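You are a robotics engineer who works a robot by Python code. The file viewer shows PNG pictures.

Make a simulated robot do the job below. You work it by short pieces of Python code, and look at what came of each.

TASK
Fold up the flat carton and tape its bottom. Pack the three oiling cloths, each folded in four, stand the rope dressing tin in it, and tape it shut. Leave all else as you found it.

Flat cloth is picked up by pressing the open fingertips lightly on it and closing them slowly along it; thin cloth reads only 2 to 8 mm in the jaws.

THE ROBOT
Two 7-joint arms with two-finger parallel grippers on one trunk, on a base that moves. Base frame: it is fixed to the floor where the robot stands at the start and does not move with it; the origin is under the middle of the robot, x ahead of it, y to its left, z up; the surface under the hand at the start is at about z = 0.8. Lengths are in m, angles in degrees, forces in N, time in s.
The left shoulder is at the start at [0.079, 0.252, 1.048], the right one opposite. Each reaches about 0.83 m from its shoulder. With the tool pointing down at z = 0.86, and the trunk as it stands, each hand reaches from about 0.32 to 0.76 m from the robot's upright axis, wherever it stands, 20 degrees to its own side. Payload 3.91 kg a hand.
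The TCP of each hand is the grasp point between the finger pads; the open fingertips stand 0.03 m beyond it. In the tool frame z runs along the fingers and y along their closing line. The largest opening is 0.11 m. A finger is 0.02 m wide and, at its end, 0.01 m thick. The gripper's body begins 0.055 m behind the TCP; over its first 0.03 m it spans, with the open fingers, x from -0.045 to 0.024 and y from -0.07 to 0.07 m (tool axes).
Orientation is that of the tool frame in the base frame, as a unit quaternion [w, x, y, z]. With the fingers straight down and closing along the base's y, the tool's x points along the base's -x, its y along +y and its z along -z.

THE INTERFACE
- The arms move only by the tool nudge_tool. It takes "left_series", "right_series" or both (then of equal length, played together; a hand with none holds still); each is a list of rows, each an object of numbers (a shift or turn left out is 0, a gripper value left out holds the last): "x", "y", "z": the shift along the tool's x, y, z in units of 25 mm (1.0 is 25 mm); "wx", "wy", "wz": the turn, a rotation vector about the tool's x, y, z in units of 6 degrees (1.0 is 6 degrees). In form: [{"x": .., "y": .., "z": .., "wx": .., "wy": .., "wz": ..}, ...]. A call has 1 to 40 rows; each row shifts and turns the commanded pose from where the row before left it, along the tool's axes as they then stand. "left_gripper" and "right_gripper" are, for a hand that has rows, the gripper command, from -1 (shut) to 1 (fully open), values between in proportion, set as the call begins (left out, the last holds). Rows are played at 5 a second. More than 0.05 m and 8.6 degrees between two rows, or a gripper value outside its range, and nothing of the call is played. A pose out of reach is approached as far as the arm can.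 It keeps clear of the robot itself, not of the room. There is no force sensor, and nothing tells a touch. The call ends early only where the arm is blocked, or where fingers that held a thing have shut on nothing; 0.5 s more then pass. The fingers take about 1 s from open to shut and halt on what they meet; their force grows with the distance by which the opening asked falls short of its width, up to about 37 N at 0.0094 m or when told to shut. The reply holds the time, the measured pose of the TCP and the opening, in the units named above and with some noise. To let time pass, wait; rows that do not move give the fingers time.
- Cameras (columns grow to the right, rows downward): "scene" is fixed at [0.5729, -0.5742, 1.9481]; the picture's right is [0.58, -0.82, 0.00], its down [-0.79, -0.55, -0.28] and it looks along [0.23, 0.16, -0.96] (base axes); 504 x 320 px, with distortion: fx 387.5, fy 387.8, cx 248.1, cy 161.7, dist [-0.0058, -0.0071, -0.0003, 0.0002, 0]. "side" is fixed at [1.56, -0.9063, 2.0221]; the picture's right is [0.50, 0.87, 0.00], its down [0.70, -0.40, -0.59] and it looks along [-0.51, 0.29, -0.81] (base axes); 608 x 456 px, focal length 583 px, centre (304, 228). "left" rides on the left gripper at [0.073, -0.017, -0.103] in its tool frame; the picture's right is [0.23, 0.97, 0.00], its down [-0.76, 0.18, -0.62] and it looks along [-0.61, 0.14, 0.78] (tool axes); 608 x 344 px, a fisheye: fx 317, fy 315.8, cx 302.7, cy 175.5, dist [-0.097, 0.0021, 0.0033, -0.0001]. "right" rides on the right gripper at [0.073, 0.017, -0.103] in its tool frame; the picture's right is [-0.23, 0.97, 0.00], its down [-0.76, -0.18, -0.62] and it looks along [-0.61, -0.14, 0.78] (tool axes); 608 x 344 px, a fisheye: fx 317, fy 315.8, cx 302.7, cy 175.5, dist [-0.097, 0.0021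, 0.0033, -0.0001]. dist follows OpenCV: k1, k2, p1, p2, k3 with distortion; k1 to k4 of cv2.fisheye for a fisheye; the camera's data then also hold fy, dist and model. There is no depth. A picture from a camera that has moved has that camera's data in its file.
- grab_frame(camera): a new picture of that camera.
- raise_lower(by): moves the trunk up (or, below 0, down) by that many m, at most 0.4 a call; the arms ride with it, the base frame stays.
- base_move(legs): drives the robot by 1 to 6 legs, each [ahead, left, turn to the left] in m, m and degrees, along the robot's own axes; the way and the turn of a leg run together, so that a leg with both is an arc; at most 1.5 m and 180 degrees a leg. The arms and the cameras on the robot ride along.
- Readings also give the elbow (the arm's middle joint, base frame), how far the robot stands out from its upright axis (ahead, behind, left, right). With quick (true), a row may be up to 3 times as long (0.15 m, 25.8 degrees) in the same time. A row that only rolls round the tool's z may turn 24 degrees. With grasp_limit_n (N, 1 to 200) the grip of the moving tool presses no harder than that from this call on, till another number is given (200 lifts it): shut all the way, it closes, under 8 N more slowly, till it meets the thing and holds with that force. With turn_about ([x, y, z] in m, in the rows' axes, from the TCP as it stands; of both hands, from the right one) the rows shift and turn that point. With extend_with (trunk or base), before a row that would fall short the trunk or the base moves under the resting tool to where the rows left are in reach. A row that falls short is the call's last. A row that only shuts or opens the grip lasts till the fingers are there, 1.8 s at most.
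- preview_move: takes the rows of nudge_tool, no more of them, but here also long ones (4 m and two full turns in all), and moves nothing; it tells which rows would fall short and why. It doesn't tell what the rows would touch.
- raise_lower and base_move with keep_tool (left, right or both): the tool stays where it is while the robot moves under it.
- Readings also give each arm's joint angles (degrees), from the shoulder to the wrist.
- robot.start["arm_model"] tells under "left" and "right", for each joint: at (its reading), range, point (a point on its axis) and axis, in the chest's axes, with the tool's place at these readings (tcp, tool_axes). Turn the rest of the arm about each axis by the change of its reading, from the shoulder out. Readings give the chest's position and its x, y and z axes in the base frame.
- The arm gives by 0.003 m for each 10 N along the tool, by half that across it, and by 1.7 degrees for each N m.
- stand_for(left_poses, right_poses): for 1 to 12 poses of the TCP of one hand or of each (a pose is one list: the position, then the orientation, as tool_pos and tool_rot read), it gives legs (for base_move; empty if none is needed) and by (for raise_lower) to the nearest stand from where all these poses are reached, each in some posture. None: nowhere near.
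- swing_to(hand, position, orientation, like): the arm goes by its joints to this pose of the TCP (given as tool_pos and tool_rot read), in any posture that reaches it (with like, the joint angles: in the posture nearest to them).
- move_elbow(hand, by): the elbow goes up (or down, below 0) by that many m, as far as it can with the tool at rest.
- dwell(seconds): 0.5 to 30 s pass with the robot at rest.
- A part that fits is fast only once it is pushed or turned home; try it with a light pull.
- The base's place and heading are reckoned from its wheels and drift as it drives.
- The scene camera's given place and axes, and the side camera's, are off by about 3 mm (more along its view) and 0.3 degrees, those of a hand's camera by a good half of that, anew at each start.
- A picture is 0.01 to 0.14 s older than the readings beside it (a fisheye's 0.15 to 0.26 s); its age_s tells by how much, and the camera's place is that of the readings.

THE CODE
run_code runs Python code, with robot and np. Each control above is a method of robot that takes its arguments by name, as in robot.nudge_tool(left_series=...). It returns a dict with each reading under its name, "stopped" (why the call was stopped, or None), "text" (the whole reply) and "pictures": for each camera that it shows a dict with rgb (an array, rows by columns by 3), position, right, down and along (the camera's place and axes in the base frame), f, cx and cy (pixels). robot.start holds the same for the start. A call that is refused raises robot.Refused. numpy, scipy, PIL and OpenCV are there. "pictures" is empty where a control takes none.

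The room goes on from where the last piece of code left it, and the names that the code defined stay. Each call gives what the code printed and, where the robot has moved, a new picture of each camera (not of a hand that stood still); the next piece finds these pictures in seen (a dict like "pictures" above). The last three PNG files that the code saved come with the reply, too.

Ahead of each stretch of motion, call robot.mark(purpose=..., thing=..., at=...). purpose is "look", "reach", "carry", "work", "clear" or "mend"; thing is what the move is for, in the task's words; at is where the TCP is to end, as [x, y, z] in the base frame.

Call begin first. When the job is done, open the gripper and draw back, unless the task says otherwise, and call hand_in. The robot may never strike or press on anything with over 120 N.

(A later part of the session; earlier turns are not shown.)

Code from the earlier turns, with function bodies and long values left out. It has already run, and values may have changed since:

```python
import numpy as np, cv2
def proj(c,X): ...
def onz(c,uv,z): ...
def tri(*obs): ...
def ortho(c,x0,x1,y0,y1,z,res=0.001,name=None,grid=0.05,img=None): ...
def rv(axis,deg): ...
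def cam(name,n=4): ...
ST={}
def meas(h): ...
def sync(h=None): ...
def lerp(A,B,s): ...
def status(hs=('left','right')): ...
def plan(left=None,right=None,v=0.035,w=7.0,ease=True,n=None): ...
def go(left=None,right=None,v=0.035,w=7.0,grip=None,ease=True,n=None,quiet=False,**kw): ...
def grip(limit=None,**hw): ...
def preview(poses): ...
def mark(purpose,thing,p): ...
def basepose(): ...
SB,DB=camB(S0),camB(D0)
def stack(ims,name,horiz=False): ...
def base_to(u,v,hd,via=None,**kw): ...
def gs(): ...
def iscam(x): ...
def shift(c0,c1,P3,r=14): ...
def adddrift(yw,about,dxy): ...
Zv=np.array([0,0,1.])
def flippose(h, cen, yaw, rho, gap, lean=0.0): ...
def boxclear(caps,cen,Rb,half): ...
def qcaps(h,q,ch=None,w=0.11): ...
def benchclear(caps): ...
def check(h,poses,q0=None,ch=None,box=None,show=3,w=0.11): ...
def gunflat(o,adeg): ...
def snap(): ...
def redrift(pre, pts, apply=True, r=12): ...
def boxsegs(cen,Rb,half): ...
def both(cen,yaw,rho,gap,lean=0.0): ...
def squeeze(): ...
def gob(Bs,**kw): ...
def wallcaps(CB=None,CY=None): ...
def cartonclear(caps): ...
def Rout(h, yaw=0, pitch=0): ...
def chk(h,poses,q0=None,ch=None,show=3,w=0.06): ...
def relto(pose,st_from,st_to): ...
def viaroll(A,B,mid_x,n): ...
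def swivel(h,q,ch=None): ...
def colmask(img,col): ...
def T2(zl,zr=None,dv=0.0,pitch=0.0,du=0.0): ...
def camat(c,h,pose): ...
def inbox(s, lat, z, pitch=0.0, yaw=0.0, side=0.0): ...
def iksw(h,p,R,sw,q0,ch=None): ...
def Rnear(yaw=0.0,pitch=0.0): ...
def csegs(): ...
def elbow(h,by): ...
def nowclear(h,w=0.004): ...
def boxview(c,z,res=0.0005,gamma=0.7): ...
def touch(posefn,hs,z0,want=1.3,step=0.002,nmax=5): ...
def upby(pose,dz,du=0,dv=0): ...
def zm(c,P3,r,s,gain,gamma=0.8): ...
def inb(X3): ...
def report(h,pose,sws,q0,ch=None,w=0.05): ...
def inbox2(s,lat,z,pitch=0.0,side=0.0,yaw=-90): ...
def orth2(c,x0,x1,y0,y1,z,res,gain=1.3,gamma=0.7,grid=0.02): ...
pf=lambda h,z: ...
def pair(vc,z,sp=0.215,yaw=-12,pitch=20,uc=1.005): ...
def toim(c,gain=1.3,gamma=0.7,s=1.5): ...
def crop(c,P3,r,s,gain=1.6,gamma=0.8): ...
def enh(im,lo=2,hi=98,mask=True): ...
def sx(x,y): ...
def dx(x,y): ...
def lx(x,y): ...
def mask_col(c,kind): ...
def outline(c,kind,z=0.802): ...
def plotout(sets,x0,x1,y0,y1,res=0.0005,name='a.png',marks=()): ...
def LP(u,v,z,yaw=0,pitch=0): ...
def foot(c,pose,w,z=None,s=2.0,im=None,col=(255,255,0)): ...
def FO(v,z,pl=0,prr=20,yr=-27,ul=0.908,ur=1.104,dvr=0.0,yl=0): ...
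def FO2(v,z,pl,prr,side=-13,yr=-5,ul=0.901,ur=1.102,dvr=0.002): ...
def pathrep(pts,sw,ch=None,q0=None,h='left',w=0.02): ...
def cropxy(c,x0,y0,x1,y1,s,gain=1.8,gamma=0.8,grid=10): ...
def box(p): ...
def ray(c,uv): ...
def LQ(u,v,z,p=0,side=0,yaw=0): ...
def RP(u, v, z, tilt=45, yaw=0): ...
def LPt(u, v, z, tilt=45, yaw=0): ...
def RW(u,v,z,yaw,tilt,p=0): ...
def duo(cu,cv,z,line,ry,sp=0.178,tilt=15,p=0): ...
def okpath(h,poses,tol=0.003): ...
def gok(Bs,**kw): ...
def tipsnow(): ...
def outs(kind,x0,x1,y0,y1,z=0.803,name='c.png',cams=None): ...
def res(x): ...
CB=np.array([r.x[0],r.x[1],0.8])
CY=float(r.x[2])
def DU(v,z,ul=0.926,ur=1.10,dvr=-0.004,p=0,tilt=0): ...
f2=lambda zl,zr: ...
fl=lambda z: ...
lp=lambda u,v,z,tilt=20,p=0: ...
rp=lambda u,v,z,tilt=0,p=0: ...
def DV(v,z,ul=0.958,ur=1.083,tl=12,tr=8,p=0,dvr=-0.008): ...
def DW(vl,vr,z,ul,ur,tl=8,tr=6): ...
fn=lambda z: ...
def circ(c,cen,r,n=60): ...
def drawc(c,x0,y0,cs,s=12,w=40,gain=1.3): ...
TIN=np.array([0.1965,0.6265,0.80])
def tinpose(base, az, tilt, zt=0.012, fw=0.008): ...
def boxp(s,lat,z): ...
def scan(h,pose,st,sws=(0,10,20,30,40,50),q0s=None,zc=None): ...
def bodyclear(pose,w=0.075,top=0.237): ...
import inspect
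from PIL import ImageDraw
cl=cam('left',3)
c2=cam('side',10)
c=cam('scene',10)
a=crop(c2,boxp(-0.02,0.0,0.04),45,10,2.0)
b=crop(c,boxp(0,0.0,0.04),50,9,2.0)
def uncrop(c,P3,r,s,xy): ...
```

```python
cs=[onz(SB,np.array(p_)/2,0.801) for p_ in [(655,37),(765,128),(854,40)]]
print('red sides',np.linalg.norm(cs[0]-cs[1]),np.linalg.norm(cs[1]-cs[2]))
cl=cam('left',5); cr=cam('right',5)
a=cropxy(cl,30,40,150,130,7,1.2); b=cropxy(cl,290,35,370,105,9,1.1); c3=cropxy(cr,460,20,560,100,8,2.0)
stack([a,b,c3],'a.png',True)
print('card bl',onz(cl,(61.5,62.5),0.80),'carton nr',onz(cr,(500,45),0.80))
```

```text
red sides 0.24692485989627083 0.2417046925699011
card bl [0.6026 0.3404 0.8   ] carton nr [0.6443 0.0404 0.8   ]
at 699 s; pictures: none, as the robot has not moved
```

```python
adddrift(0.5,(0.2119,0.6277),(-0.0154,-0.0012)); sync(); status()
TILT=20; AZ=82
G=tinpose(TIN,AZ,TILT,0.016,0.004)
pre=(G[0]-G[1][:,2]*0.075,G[1])
print(G[0],pre[0])
check('left',[pre,G],show=1,w=0.08)
if okpath('left',[pre,G]):
    mark('reach','rope dressing tin',G[0])
    go(left=[pre],v=0.035,grip={'left':0.085}); status()
    cl=cam('left',4); toim(cl,1.1,1,2).save('a.png')
```

```text
left p [0.1653 0.5032 1.1171] z [ 0.093  0.155 -0.983] x [-0.652 -0.737 -0.178] err mm [0. 0. 0.] deg 0.0 w 0.0277 q [126.7, 68.1, -112.4, 81.0, 98.2, -81.2, -8.0] elb [0.   0.2  1.29]
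right p [0.7961 0.1189 0.9807] z [ 0.069  0.122 -0.99 ] x [ 0.544 -0.837 -0.066] err mm [0. 0. 0.] deg 0.0 w 0.0448 q [85.2, 52.1, -83.8, 125.6, 69.2, -88.6, 18.1] elb [ 1.   -0.12  1.18]
[0.1956 0.6203 0.8442] [0.1921 0.5949 0.9147]
l 0 [  97.   51. -111.   56.   94.  -48.   22.] card 0.249 bench 0.086  
l 1 [  83.   36. -102.   26.  104.  -46.    2.] card 0.235 bench 0.015  
left p [0.1929 0.5944 0.9146] z [ 0.051  0.336 -0.94 ] x [-0.134 -0.931 -0.34 ] err mm [ 0.8 -0.5 -0.1] deg 0.3 w 0.0847 q [98.4, 51.0, -114.1, 56.3, 96.1, -47.2, 21.1] elb [0.09 0.26 1.21]
left p [0.1929 0.5944 0.9146] z [ 0.051  0.336 -0.94 ] x [-0.134 -0.931 -0.34 ] err mm [ 0.8 -0.5 -0.1] deg 0.3 w 0.0847 q [98.4, 51.0, -114.1, 56.3, 96.1, -47.2, 21.1] elb [0.09 0.26 1.21]
right p [0.7962 0.1187 0.981 ] z [ 0.069  0.122 -0.99 ] x [ 0.544 -0.837 -0.066] err mm [ 0.1 -0.2  0.3] deg 0.0 w 0.0448 q [85.3, 52.1, -83.8, 125.6, 69.2, -88.6, 18.1] elb [ 1.   -0.12  1.18]
at 701 s; pictures: scene, left, side, a.png
```

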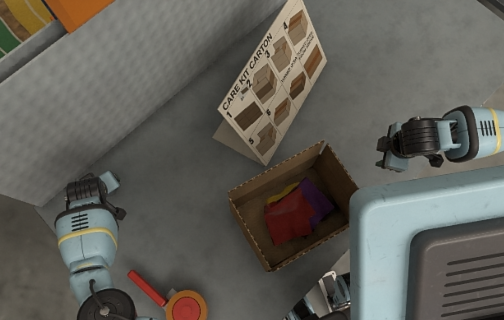

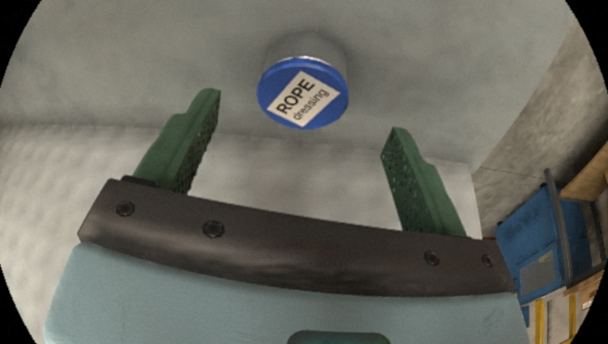

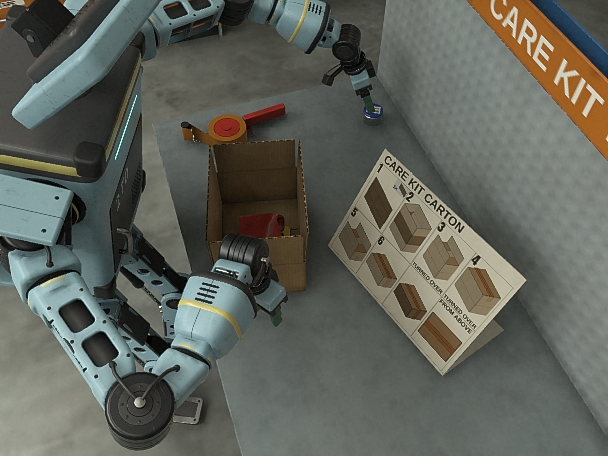

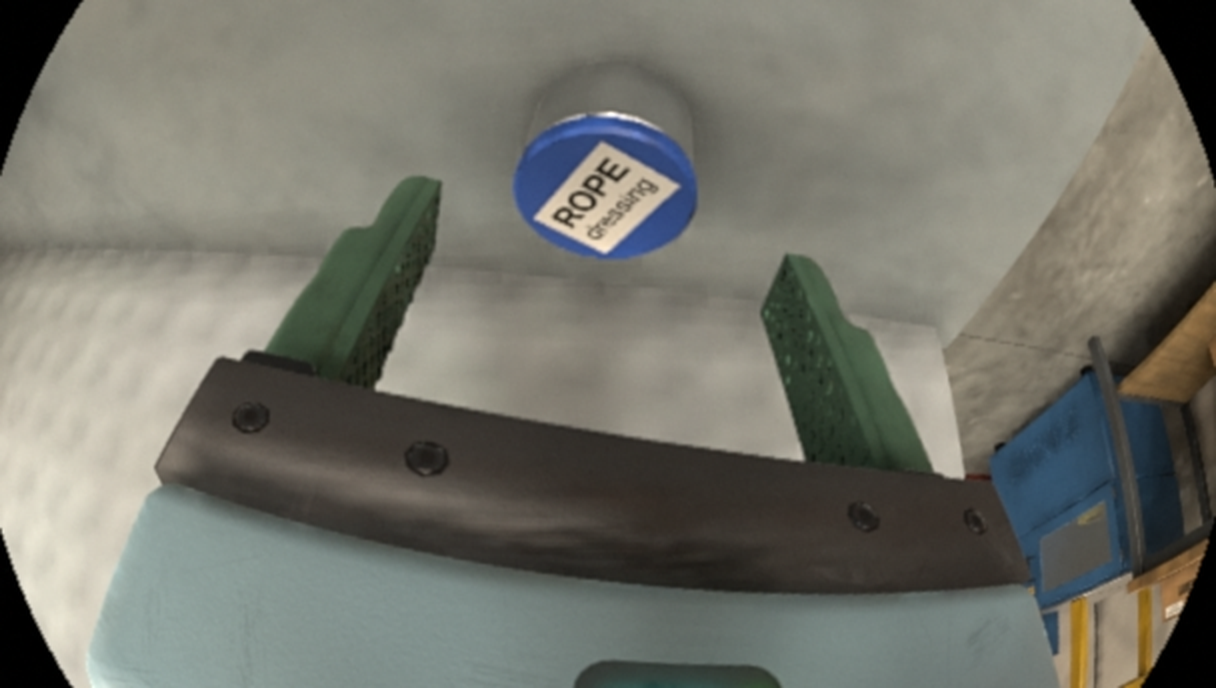

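```python
import cv2
rgb=np.asarray(cl['rgb'],float)
m=((rgb[...,2]-rgb[...,0])>30).astype(np.uint8); m[:,400:]=0; m[150:]=0
cnt=max(cv2.findContours(m,cv2.RETR_EXTERNAL,cv2.CHAIN_APPROX_NONE)[0],key=len); hull=cv2.convexHull(np.argwhere(m)[:,::-1].astype(np.int32))[:,0]
for z in (0.836,0.840,0.844,0.848):
    pts_=np.array([onz(cl,p_,z) for p_ in hull if p_[1]>85])[:,:2]
    Am=np.c_[2*pts_,np.ones(len(pts_))]; sol=np.linalg.lstsq(Am,(pts_**2).sum(1),rcond=None)[0]
    print(z,sol[:2].round(4),np.sqrt(sol[2]+sol[0]**2+sol[1]**2).round(4))
print('base near edge',onz(cl,(307,32),0.80),onz(cl,(307,32),0.806))
print('lid near lower edge',onz(cl,(304,58.5),0.832),onz(cl,(304,58.5),0.838))
```

```text
0.836 [0.1977 0.6366] 0.0306
0.84 [0.1977 0.6328] 0.0298
0.844 [0.1976 0.6289] 0.029
0.848 [0.1975 0.625 ] 0.0282
base near edge [0.1992 0.6047 0.8   ] [0.1991 0.601  0.806 ]
lid near lower edge [0.1987 0.6052 0.832 ] [0.1986 0.6007 0.838 ]
at 701 s; pictures: none, as the robot has not moved
```

```python
TIN2=np.array([0.1975,0.6295,0.80])
G=tinpose(TIN2,AZ,TILT,0.019,0.005)
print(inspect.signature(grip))
if okpath('left',[G]):
    mark('reach','rope dressing tin',G[0])
    go(left=[G],v=0.025)
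    grip(20,left=0.0); status()
    cl=cam('left',4); toim(cl,1.1,1,2).save('a.png')
```

```text
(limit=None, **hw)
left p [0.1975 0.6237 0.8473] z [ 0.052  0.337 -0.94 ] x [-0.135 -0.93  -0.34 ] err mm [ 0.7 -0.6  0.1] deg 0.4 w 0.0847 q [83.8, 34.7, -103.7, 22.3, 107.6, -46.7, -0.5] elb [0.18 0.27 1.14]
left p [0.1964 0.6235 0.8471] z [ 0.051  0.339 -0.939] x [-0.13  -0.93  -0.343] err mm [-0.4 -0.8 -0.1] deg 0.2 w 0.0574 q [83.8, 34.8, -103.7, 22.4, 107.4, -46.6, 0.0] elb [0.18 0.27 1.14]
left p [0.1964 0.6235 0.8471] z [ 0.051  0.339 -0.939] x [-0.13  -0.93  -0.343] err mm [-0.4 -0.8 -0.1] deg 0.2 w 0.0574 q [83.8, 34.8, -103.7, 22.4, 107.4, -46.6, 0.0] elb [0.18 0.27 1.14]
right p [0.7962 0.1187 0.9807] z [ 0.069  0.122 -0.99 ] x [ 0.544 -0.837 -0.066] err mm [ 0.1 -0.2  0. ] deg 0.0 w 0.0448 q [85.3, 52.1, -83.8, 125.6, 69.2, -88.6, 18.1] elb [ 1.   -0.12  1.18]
at 704 s; pictures: scene, left, side, a.png
```

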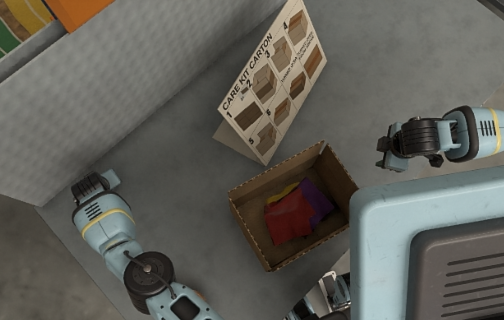

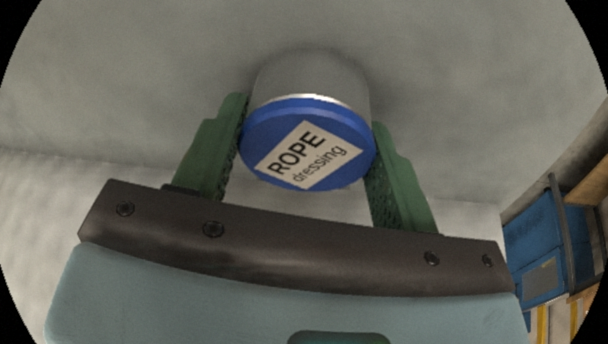

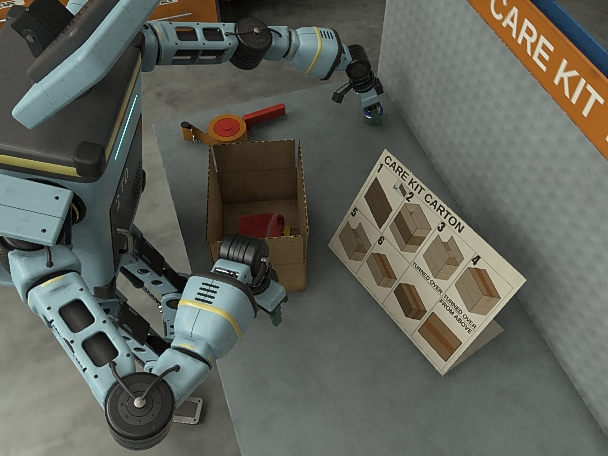

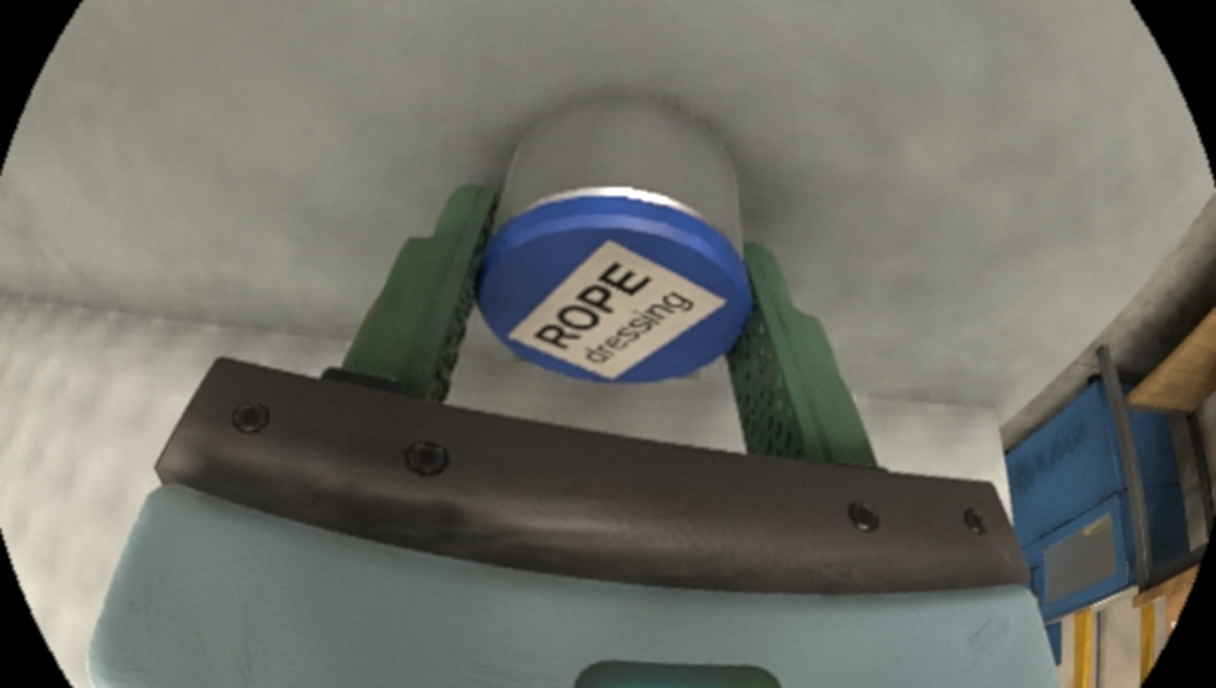

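```python
def relpose(pose,stand_to,stand_from=None):
    # pose wanted at stand_to, expressed where the hand must be at the present stand
    p0,h0=basepose() if stand_from is None else (np.array(stand_from[:2]),stand_from[2])
    Qm=rv(Zv,h0-stand_to[2]); o=np.array([stand_to[0],stand_to[1],0]); o0=np.array([p0[0],p0[1],0])
    return (o0+Qm@(pose[0]-o),Qm@pose[1])
SP2=(0.78,-0.155,90)
def tp(s,lat,z,az=0): return tinpose(boxp(s,lat,z),CY+180+az,TILT,0.015,0.005)
hi=relpose(tp(-0.085,0.012,0.275),SP2); print(hi[0])
up=(G[0]+np.array([0,-0.02,0.09]),G[1])
mid=lerp(up,hi,0.5) if True else None
print(type(mid),mid[0])
pl=plan(left=[up,hi],v=0.04,w=8)
print(type(pl), len(pl['left']) if isinstance(pl,dict) else len(pl))
q=check('left',pl['left'] if isinstance(pl,dict) else pl,show=3,w=0.06)
print(swivel('left',q))
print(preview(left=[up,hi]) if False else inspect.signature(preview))
```

```text
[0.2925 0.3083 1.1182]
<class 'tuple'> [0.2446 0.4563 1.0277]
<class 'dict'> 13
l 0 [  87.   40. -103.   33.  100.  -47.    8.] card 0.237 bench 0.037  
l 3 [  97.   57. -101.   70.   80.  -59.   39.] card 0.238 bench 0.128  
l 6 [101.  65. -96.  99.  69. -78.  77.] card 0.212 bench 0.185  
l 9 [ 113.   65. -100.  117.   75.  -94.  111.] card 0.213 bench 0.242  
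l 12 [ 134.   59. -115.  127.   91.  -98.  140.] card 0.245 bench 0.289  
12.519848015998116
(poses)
at 704 s; pictures: none, as the robot has not moved
```

```python
mark('carry','rope dressing tin',tp(-0.104,0.022,0.0135)[0])
ok=go(left=[up,hi],v=0.035,w=8)
print(ok); nowclear('left',0.06)
if ok is not False and ST['left_opening']>0.05 if 'left_opening' in ST else True:
    cl=cam('left',2); toim(cl,1.1,1,1.5).save('a.png')
print([k for k in ST])
```

```text
left p [0.2917 0.308  1.1181] z [-0.28   0.202 -0.939] x [ 0.751 -0.563 -0.345] err mm [-0.7 -0.3 -0.1] deg 0.4 w 0.0574 q [133.5, 58.9, -114.9, 127.5, 90.9, -98.1, 139.5] elb [0.04 0.22 1.33]
True
sw 12 clear [0.309, 0.249, 0.21, 0.14, 0.14]
['stopped', 't', 'left_tool_pos', 'left_tool_rot', 'left_width', 'left_joint angles', 'left_elbow', 'right_tool_pos', 'right_tool_rot', 'right_width', 'right_joint angles', 'right_elbow', 'trunk travel left (down, up)', 'robot x, y, heading', 'stands out', 'chest position', 'chest axes', 'cut short', "left joints allow a turn about the tool's z of", "right joints allow a turn about the tool's z of", 'stopped in row 19 (left hand)', 'left hand out of reach, approached as far as the arm can', 'right hand out of reach, approached as far as the arm can']
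at 707 s; pictures: scene, left, side, a.png
```

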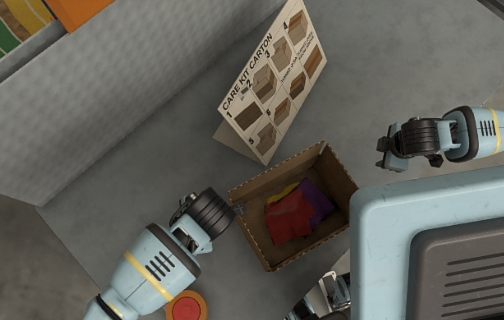

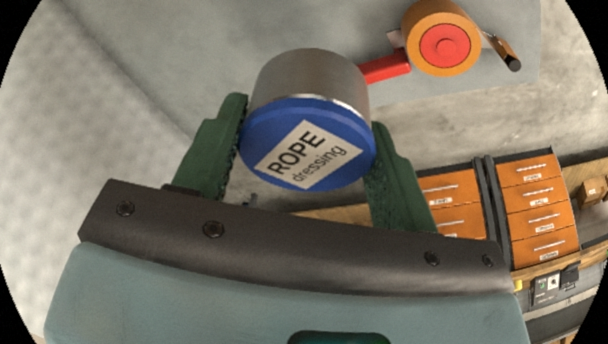

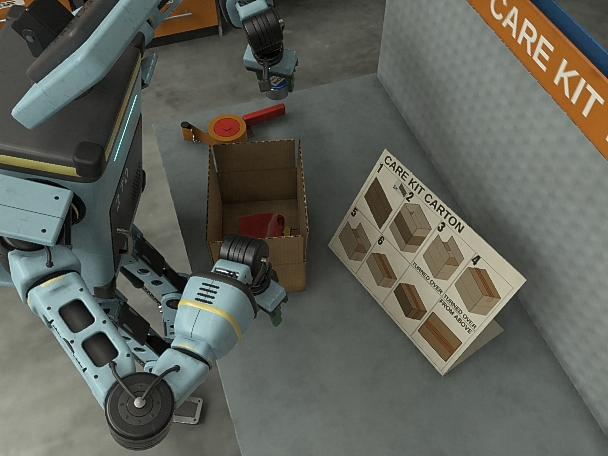

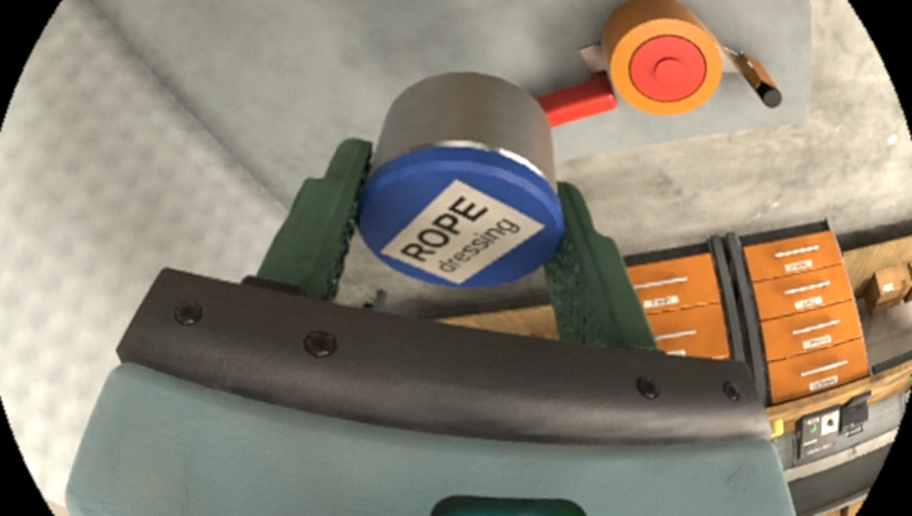

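```python
mark('carry','rope dressing tin',tp(-0.085,0.012,0.275)[0])
base_to(*SP2)
cl=cam('left',4); c=cam('scene',6); c2=cam('side',6); cr=cam('right',4)
def drawbox(c,s=2,gain=1.3,extra_=[]):
    im=toim(c,gain,0.9,s); d=ImageDraw.Draw(im)
    def ln(a,b,col):
        uv=[np.array(proj(c,a+(b-a)*k/12)).ravel() for k in range(13)]
        d.line([tuple((u_+0.5)*s) for u_ in uv],fill=col)
    for z,(hs,hl),col in ((0.0135,(0.137,0.098),'lime'),(0.137,(0.139,0.1),'cyan'),(0.237,(0.139,0.1),'yellow')):
        cs=[boxp(a*hs,b*hl,z) for a,b in ((-1,-1),(1,-1),(1,1),(-1,1))]
        for i in range(4): ln(cs[i],cs[(i+1)%4],col)
    return im
drawbox(cl).save('a.png'); drawbox(c2).save('b.png'); drawbox(cr).save('c.png')
```

```text
base (array([ 0.7706, -0.1595]), np.float64(89.92487374005374)) [0.44, 0.28, 0.6, 0.56]
left p [0.4445 0.2134 1.1182] z [-0.336  0.085 -0.938] x [ 0.907 -0.24  -0.346] err mm [0. 0. 0.] deg 0.0 w 0.0574 q [133.5, 58.8, -114.8, 127.5, 90.9, -98.1, 139.5] elb [0.25 0.04 1.33]
right p [0.9825 0.2286 0.9807] z [ 0.016  0.139 -0.99 ] x [ 0.819 -0.569 -0.067] err mm [0. 0. 0.] deg 0.0 w 0.0448 q [85.3, 52.1, -83.8, 125.6, 69.2, -88.6, 18.1] elb [1.27 0.08 1.18]
at 710 s; pictures: scene, right, left, side, a.png, b.png, c.png
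```

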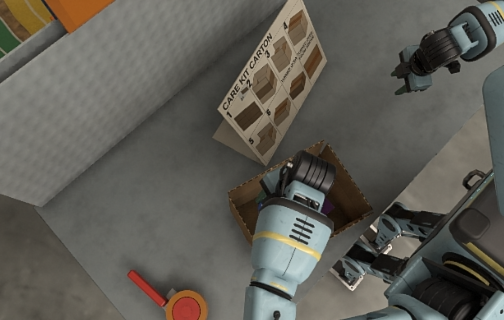

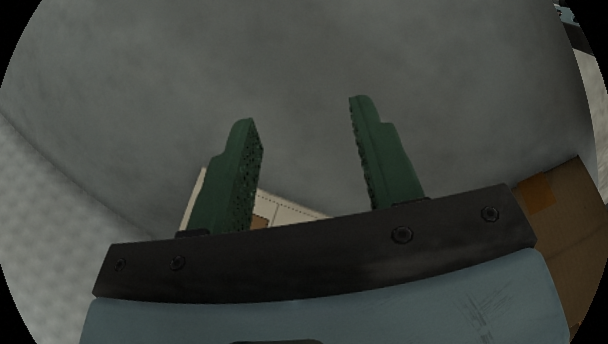

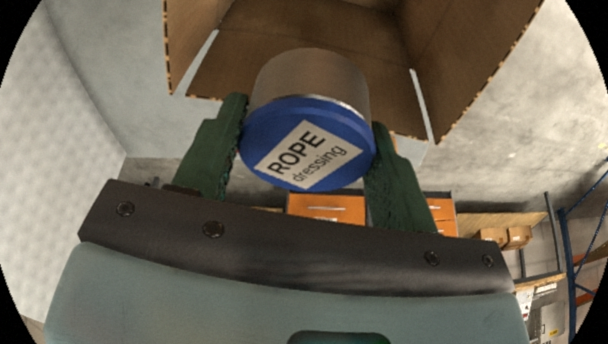

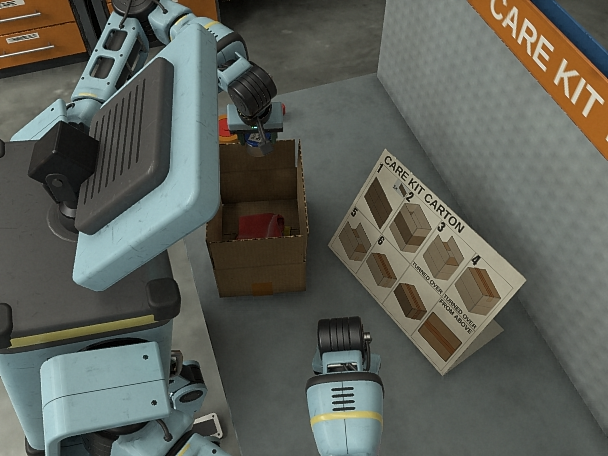

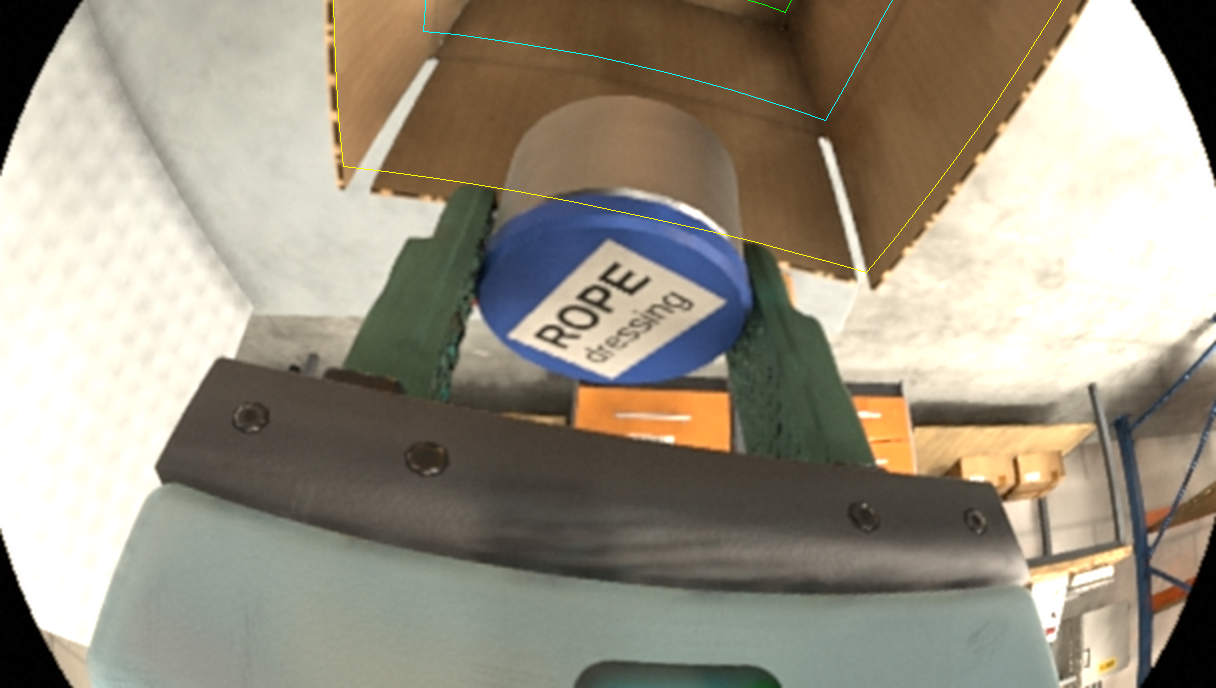

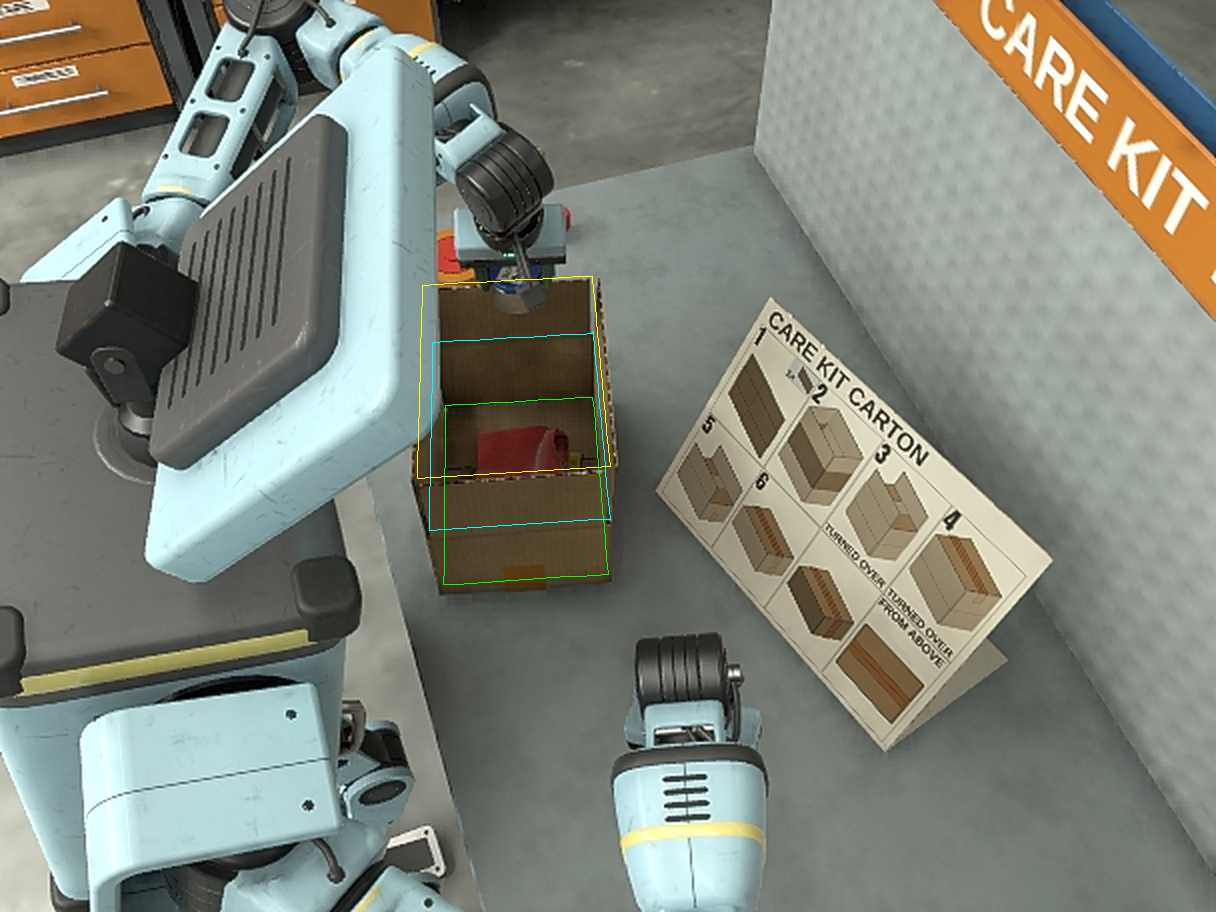

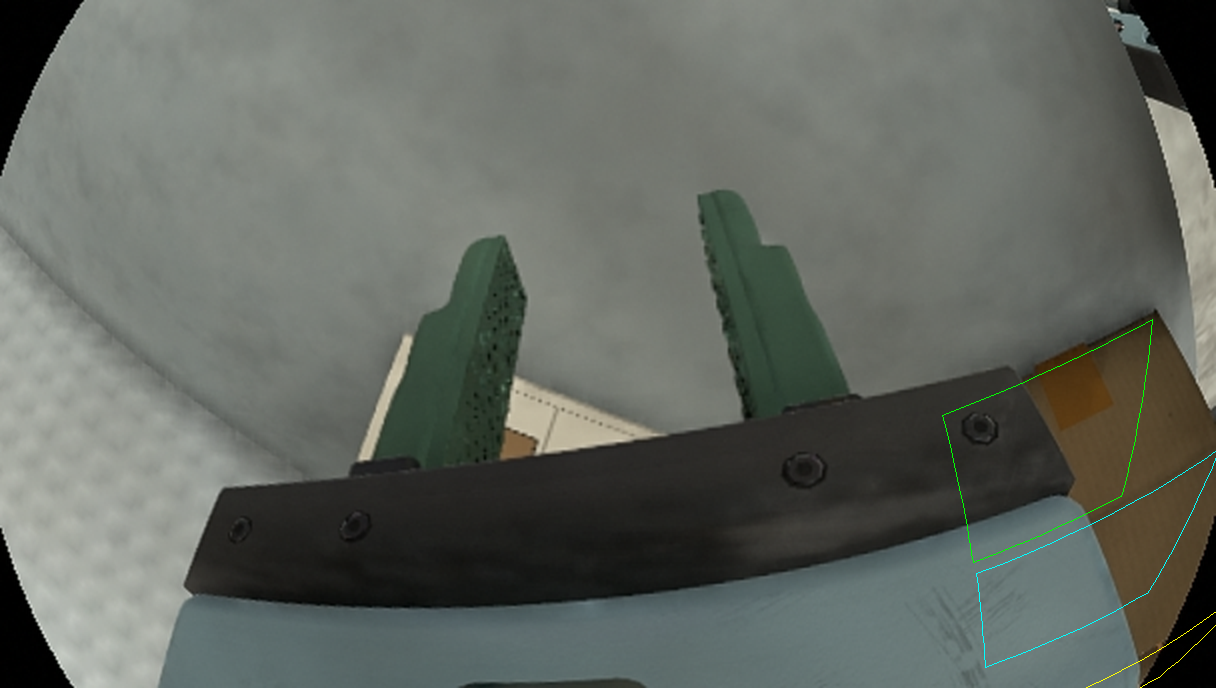

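```python
def inbx(P3): return (rv(Zv,CY).T@(np.asarray(P3)-CB))
for nm,uv,z in [('crease far',(435,58),0.137),('crease near',(825,137),0.137),('top far',(340,188),0.237),('top near',(875,287),0.237),('short far',(372,190),0.237),('short near',(855,279),0.237),('floor near',(785,24),0.0135),('far flap edge',(329,5),0.237),('near flap edge',(1080,5),0.237)]:
    print(nm,inbx(onz(cl,np.array(uv)/2-0.5,0.8+z)).round(4))
# tin in the tool frame
rgb=np.asarray(cl['rgb'],float)
m=((rgb[...,2]-rgb[...,0])>30).astype(np.uint8); m[:,400:]=0; m[195:]=0; m[:,:225]=0
hull=cv2.convexHull(np.argwhere(m)[:,::-1].astype(np.int32))[:,0]
P_=meas('left')
for dz in (-0.012,-0.008,-0.004,0):
    z=P_[0][2]+dz
    pts_=np.array([onz(cl,p_,z) for p_ in hull if p_[1]>140])[:,:2]
    Am=np.c_[2*pts_,np.ones(len(pts_))]; sol=np.linalg.lstsq(Am,(pts_**2).sum(1),rcond=None)[0]
    print(dz,inbx([sol[0],sol[1],z]).round(4),np.sqrt(sol[2]+sol[0]**2+sol[1]**2).round(4))
print('tcp',inbx(P_[0]).round(4))
```

```text
crease far [-0.1544  0.0933  0.137 ]
crease near [-0.1492 -0.1045  0.137 ]
top far [-0.1507  0.1025  0.237 ]
top near [-0.1456 -0.1083  0.237 ]
short far [-0.1495  0.0892  0.237 ]
short near [-0.1443 -0.0974  0.237 ]
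floor near [-0.1462 -0.1008  0.0135]
far flap edge [-0.0704  0.1017  0.237 ]
near flap edge [ 0.0074 -0.1074  0.237 ]
-0.012 [-0.1047  0.0052  0.3062] 0.031
-0.008 [-0.099   0.0062  0.3102] 0.0296
-0.004 [-0.0934  0.0072  0.3142] 0.0281
0 [-0.0877  0.0082  0.3182] 0.0266
tcp [-0.0899  0.0083  0.3182]
at 710 s; pictures: none, as the robot has not moved
```

```python
adddrift(0,(0.44,0.2),(rv(Zv,CY)@np.array([0.008,0.004,0]))[:2]); sync()
a1=tp(-0.088,0.016,0.14)
pathrep([a1],10,None,None,'left',0.06)
mark('carry','rope dressing tin',tp(-0.101,0.02,0.0135)[0])
go(left=[a1],v=0.03); nowclear('left',0.06)
elbow('left',0.10); nowclear('left',0.06)
pathrep([tp(-0.1,0.02,0.06),tp(-0.101,0.02,0.0135)],25,None,None,'left',0.06)
cl=cam('left',4); c2=cam('side',4)
drawbox(cl,2,1.6).save('a.png'); toim(c2,1.2,0.9,2).save('b.png')
```

```text
[0.453 0.219 0.983] [ 106   59 -109  126   70  -92  144] e0.000 sw9 [(0.118, 'N'), (0.086, 'N'), (0.09, 'F'), (0.001, 'F'), (0.047, 'F')]
left p [0.4551 0.2194 0.9831] z [-0.328  0.086 -0.941] x [ 0.91  -0.239 -0.339] err mm [ 1.7  0.3 -0.1] deg 0.2 w 0.0574 q [117.7, 56.0, -123.4, 125.9, 73.0, -84.7, 146.5] elb [0.26 0.07 1.28]
sw 18 clear [0.14, 0.101, 0.09, 0.0, 0.046]
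NOTE None ['left hand out of reach, approached as far as the arm can: row 1']
elbow [0.302 0.088 1.351] sw 36 [135.1, 45.1, -146.2, 126.2, 78.9, -68.7, 150.8]
sw 36 clear [0.185, 0.131, 0.091, 0.001, 0.047]
[0.443 0.226 0.903] [ 111   52 -131  119   65  -75  149] e0.000 sw25 [(0.093, 'N'), (0.046, 'L'), (0.031, 'F'), (-0.014, 'F'), (0.039, 'F')]
[0.442 0.226 0.857] [ 102   51 -128  114   59  -72  150] e0.000 sw25 [(0.055, 'N'), (0.008, 'L'), (0.02, 'F'), (-0.014, 'F'), (0.039, 'F')]
at 713 s; pictures: scene, left, side, a.png, b.png
```

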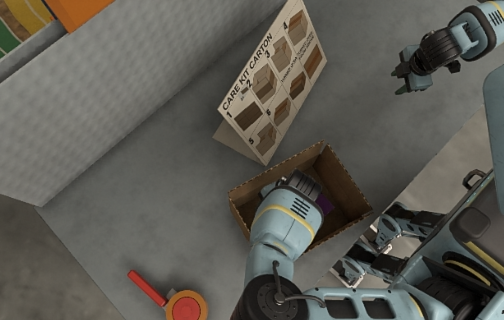

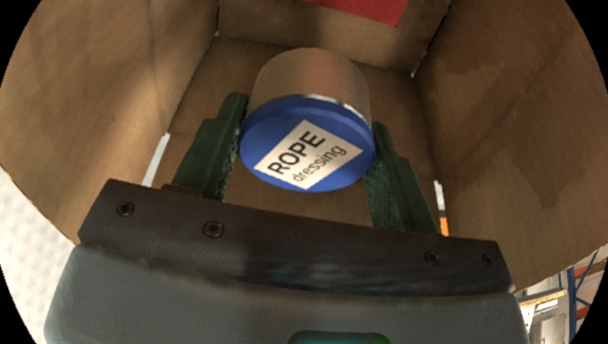

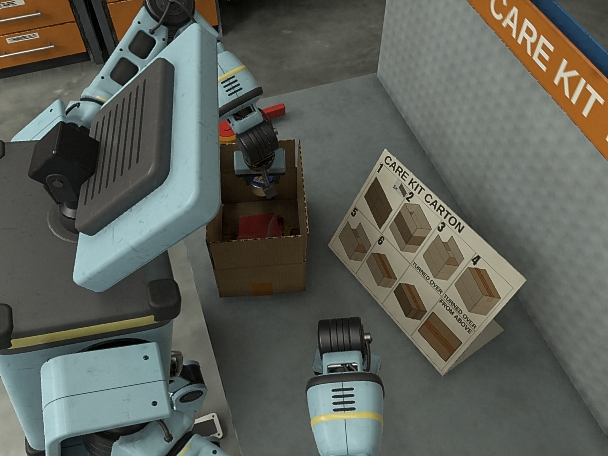

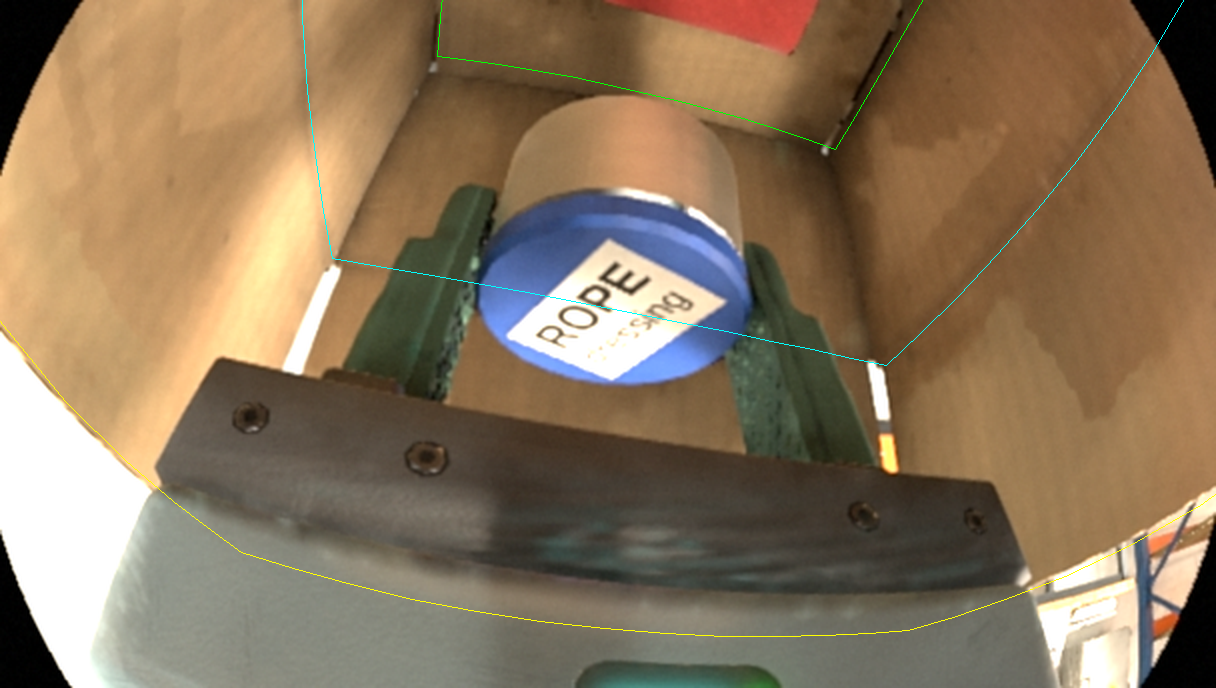

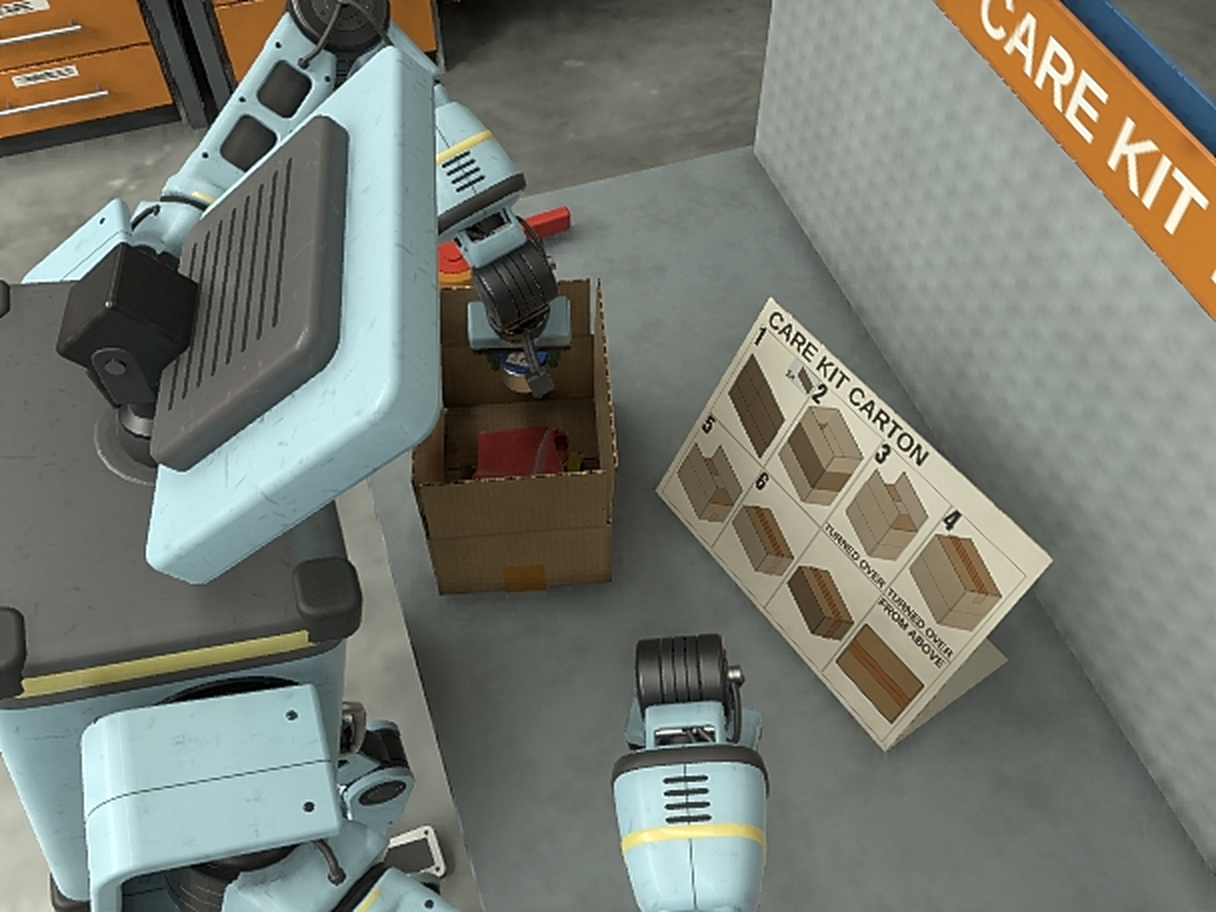

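```python
for nm,uv,z in [('floor far',(433,67),0.0135),('floor near',(825,150),0.0135),('red corner',(793,52),0.019),('red edge',(610,2),0.03)]:
    print(nm,inbx(onz(cl,np.array(uv)/2-0.5,0.8+z)).round(4))
go(left=[tp(-0.100,0.02,0.075),tp(-0.102,0.02,0.034)],v=0.025); nowclear('left',0.06)
cl=cam('left',4); c2=cam('side',4)
drawbox(cl,2,1.4).save('a.png'); crop(c2,boxp(-0.05,0,0.14),110,5,1.6).save('b.png')
```

```text
floor far [-0.1433  0.0997  0.0135]
floor near [-0.1399 -0.093   0.0135]
red corner [-0.0895 -0.0531  0.019 ]
red edge [-0.0849  0.027   0.03  ]
left p [0.4419 0.2262 0.8771] z [-0.33   0.086 -0.94 ] x [ 0.909 -0.239 -0.341] err mm [ 1.  -0.3 -0.1] deg 0.1 w 0.0574 q [107.6, 50.3, -132.0, 116.3, 62.2, -71.7, 150.5] elb [0.28 0.1  1.24]
sw 27 clear [0.077, 0.028, 0.022, -0.014, 0.039]
at 715 s; pictures: scene, left, side, a.png, b.png
```

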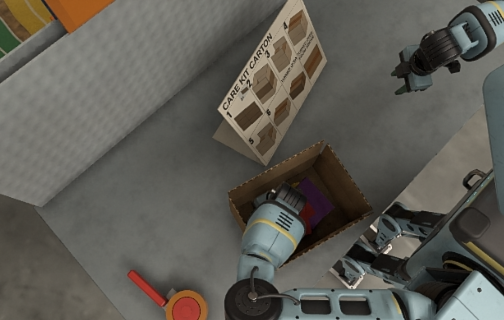

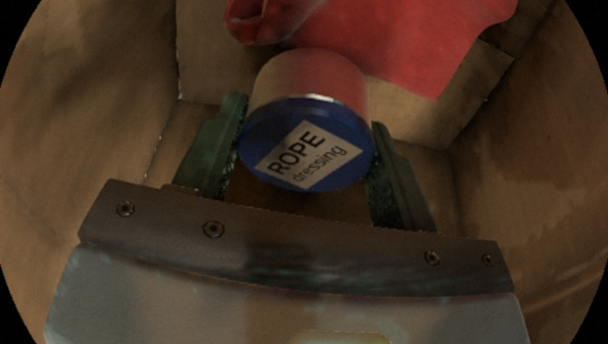

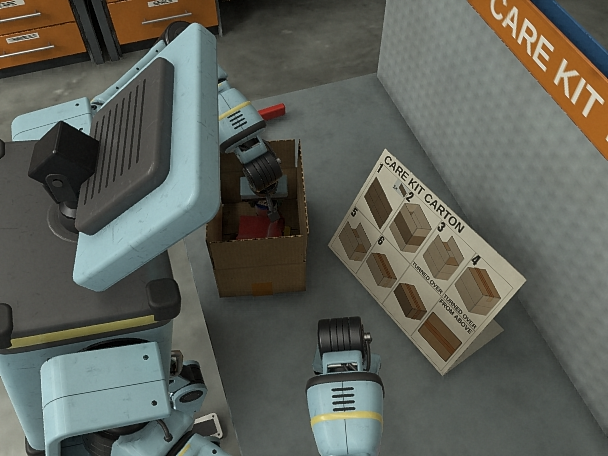

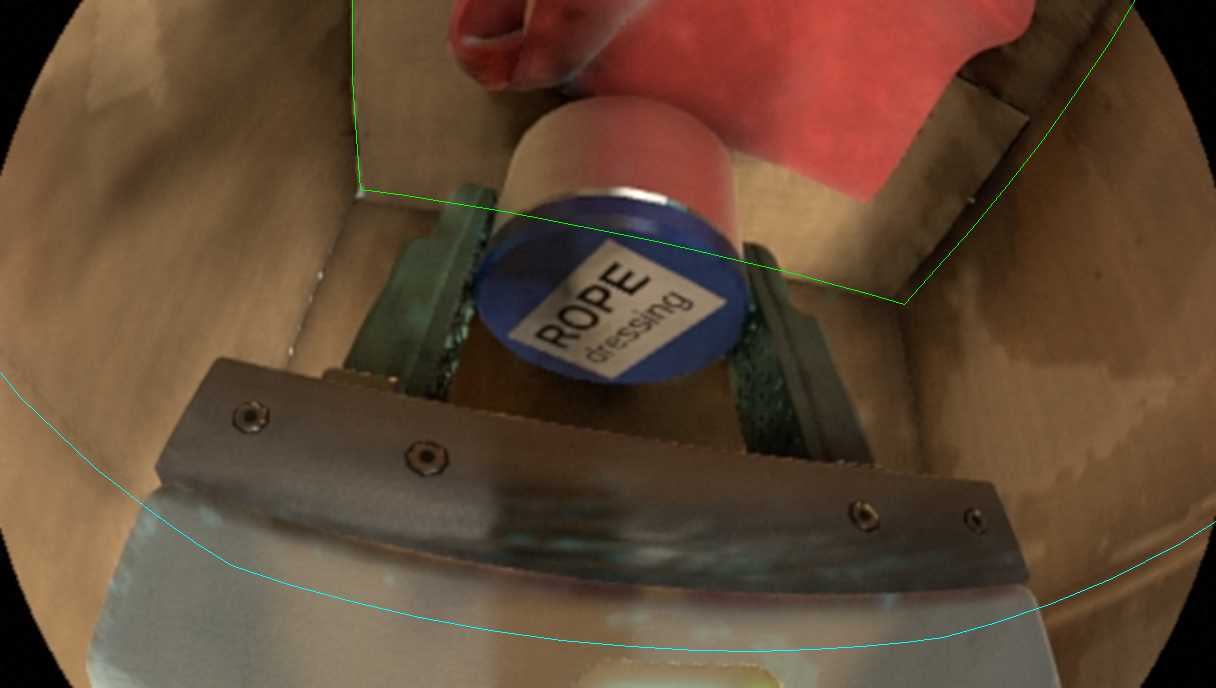

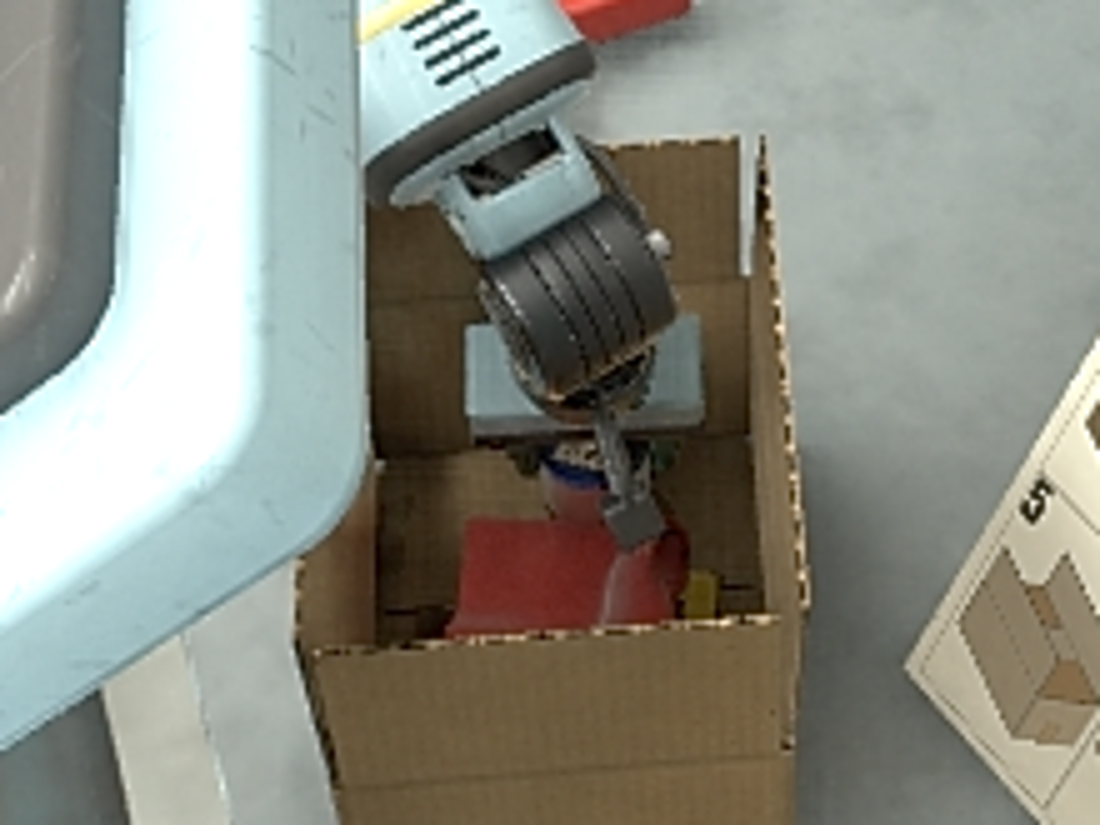

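```python
go(left=[tp(-0.104,0.021,0.024),tp(-0.104,0.021,0.0165)],v=0.012); nowclear('left',0.06)
cl=cam('left',4)
drawbox(cl,2,1.6).save('a.png')
```

```text
left p [0.4403 0.228  0.8594] z [-0.33   0.086 -0.94 ] x [ 0.909 -0.239 -0.341] err mm [ 1.1 -0.  -0.3] deg 0.1 w 0.0574 q [102.2, 50.7, -128.6, 113.8, 59.8, -71.9, 149.5] elb [0.28 0.1  1.22]
sw 25 clear [0.058, 0.01, 0.019, -0.015, 0.038]
at 716 s; pictures: scene, left, side, a.png
```

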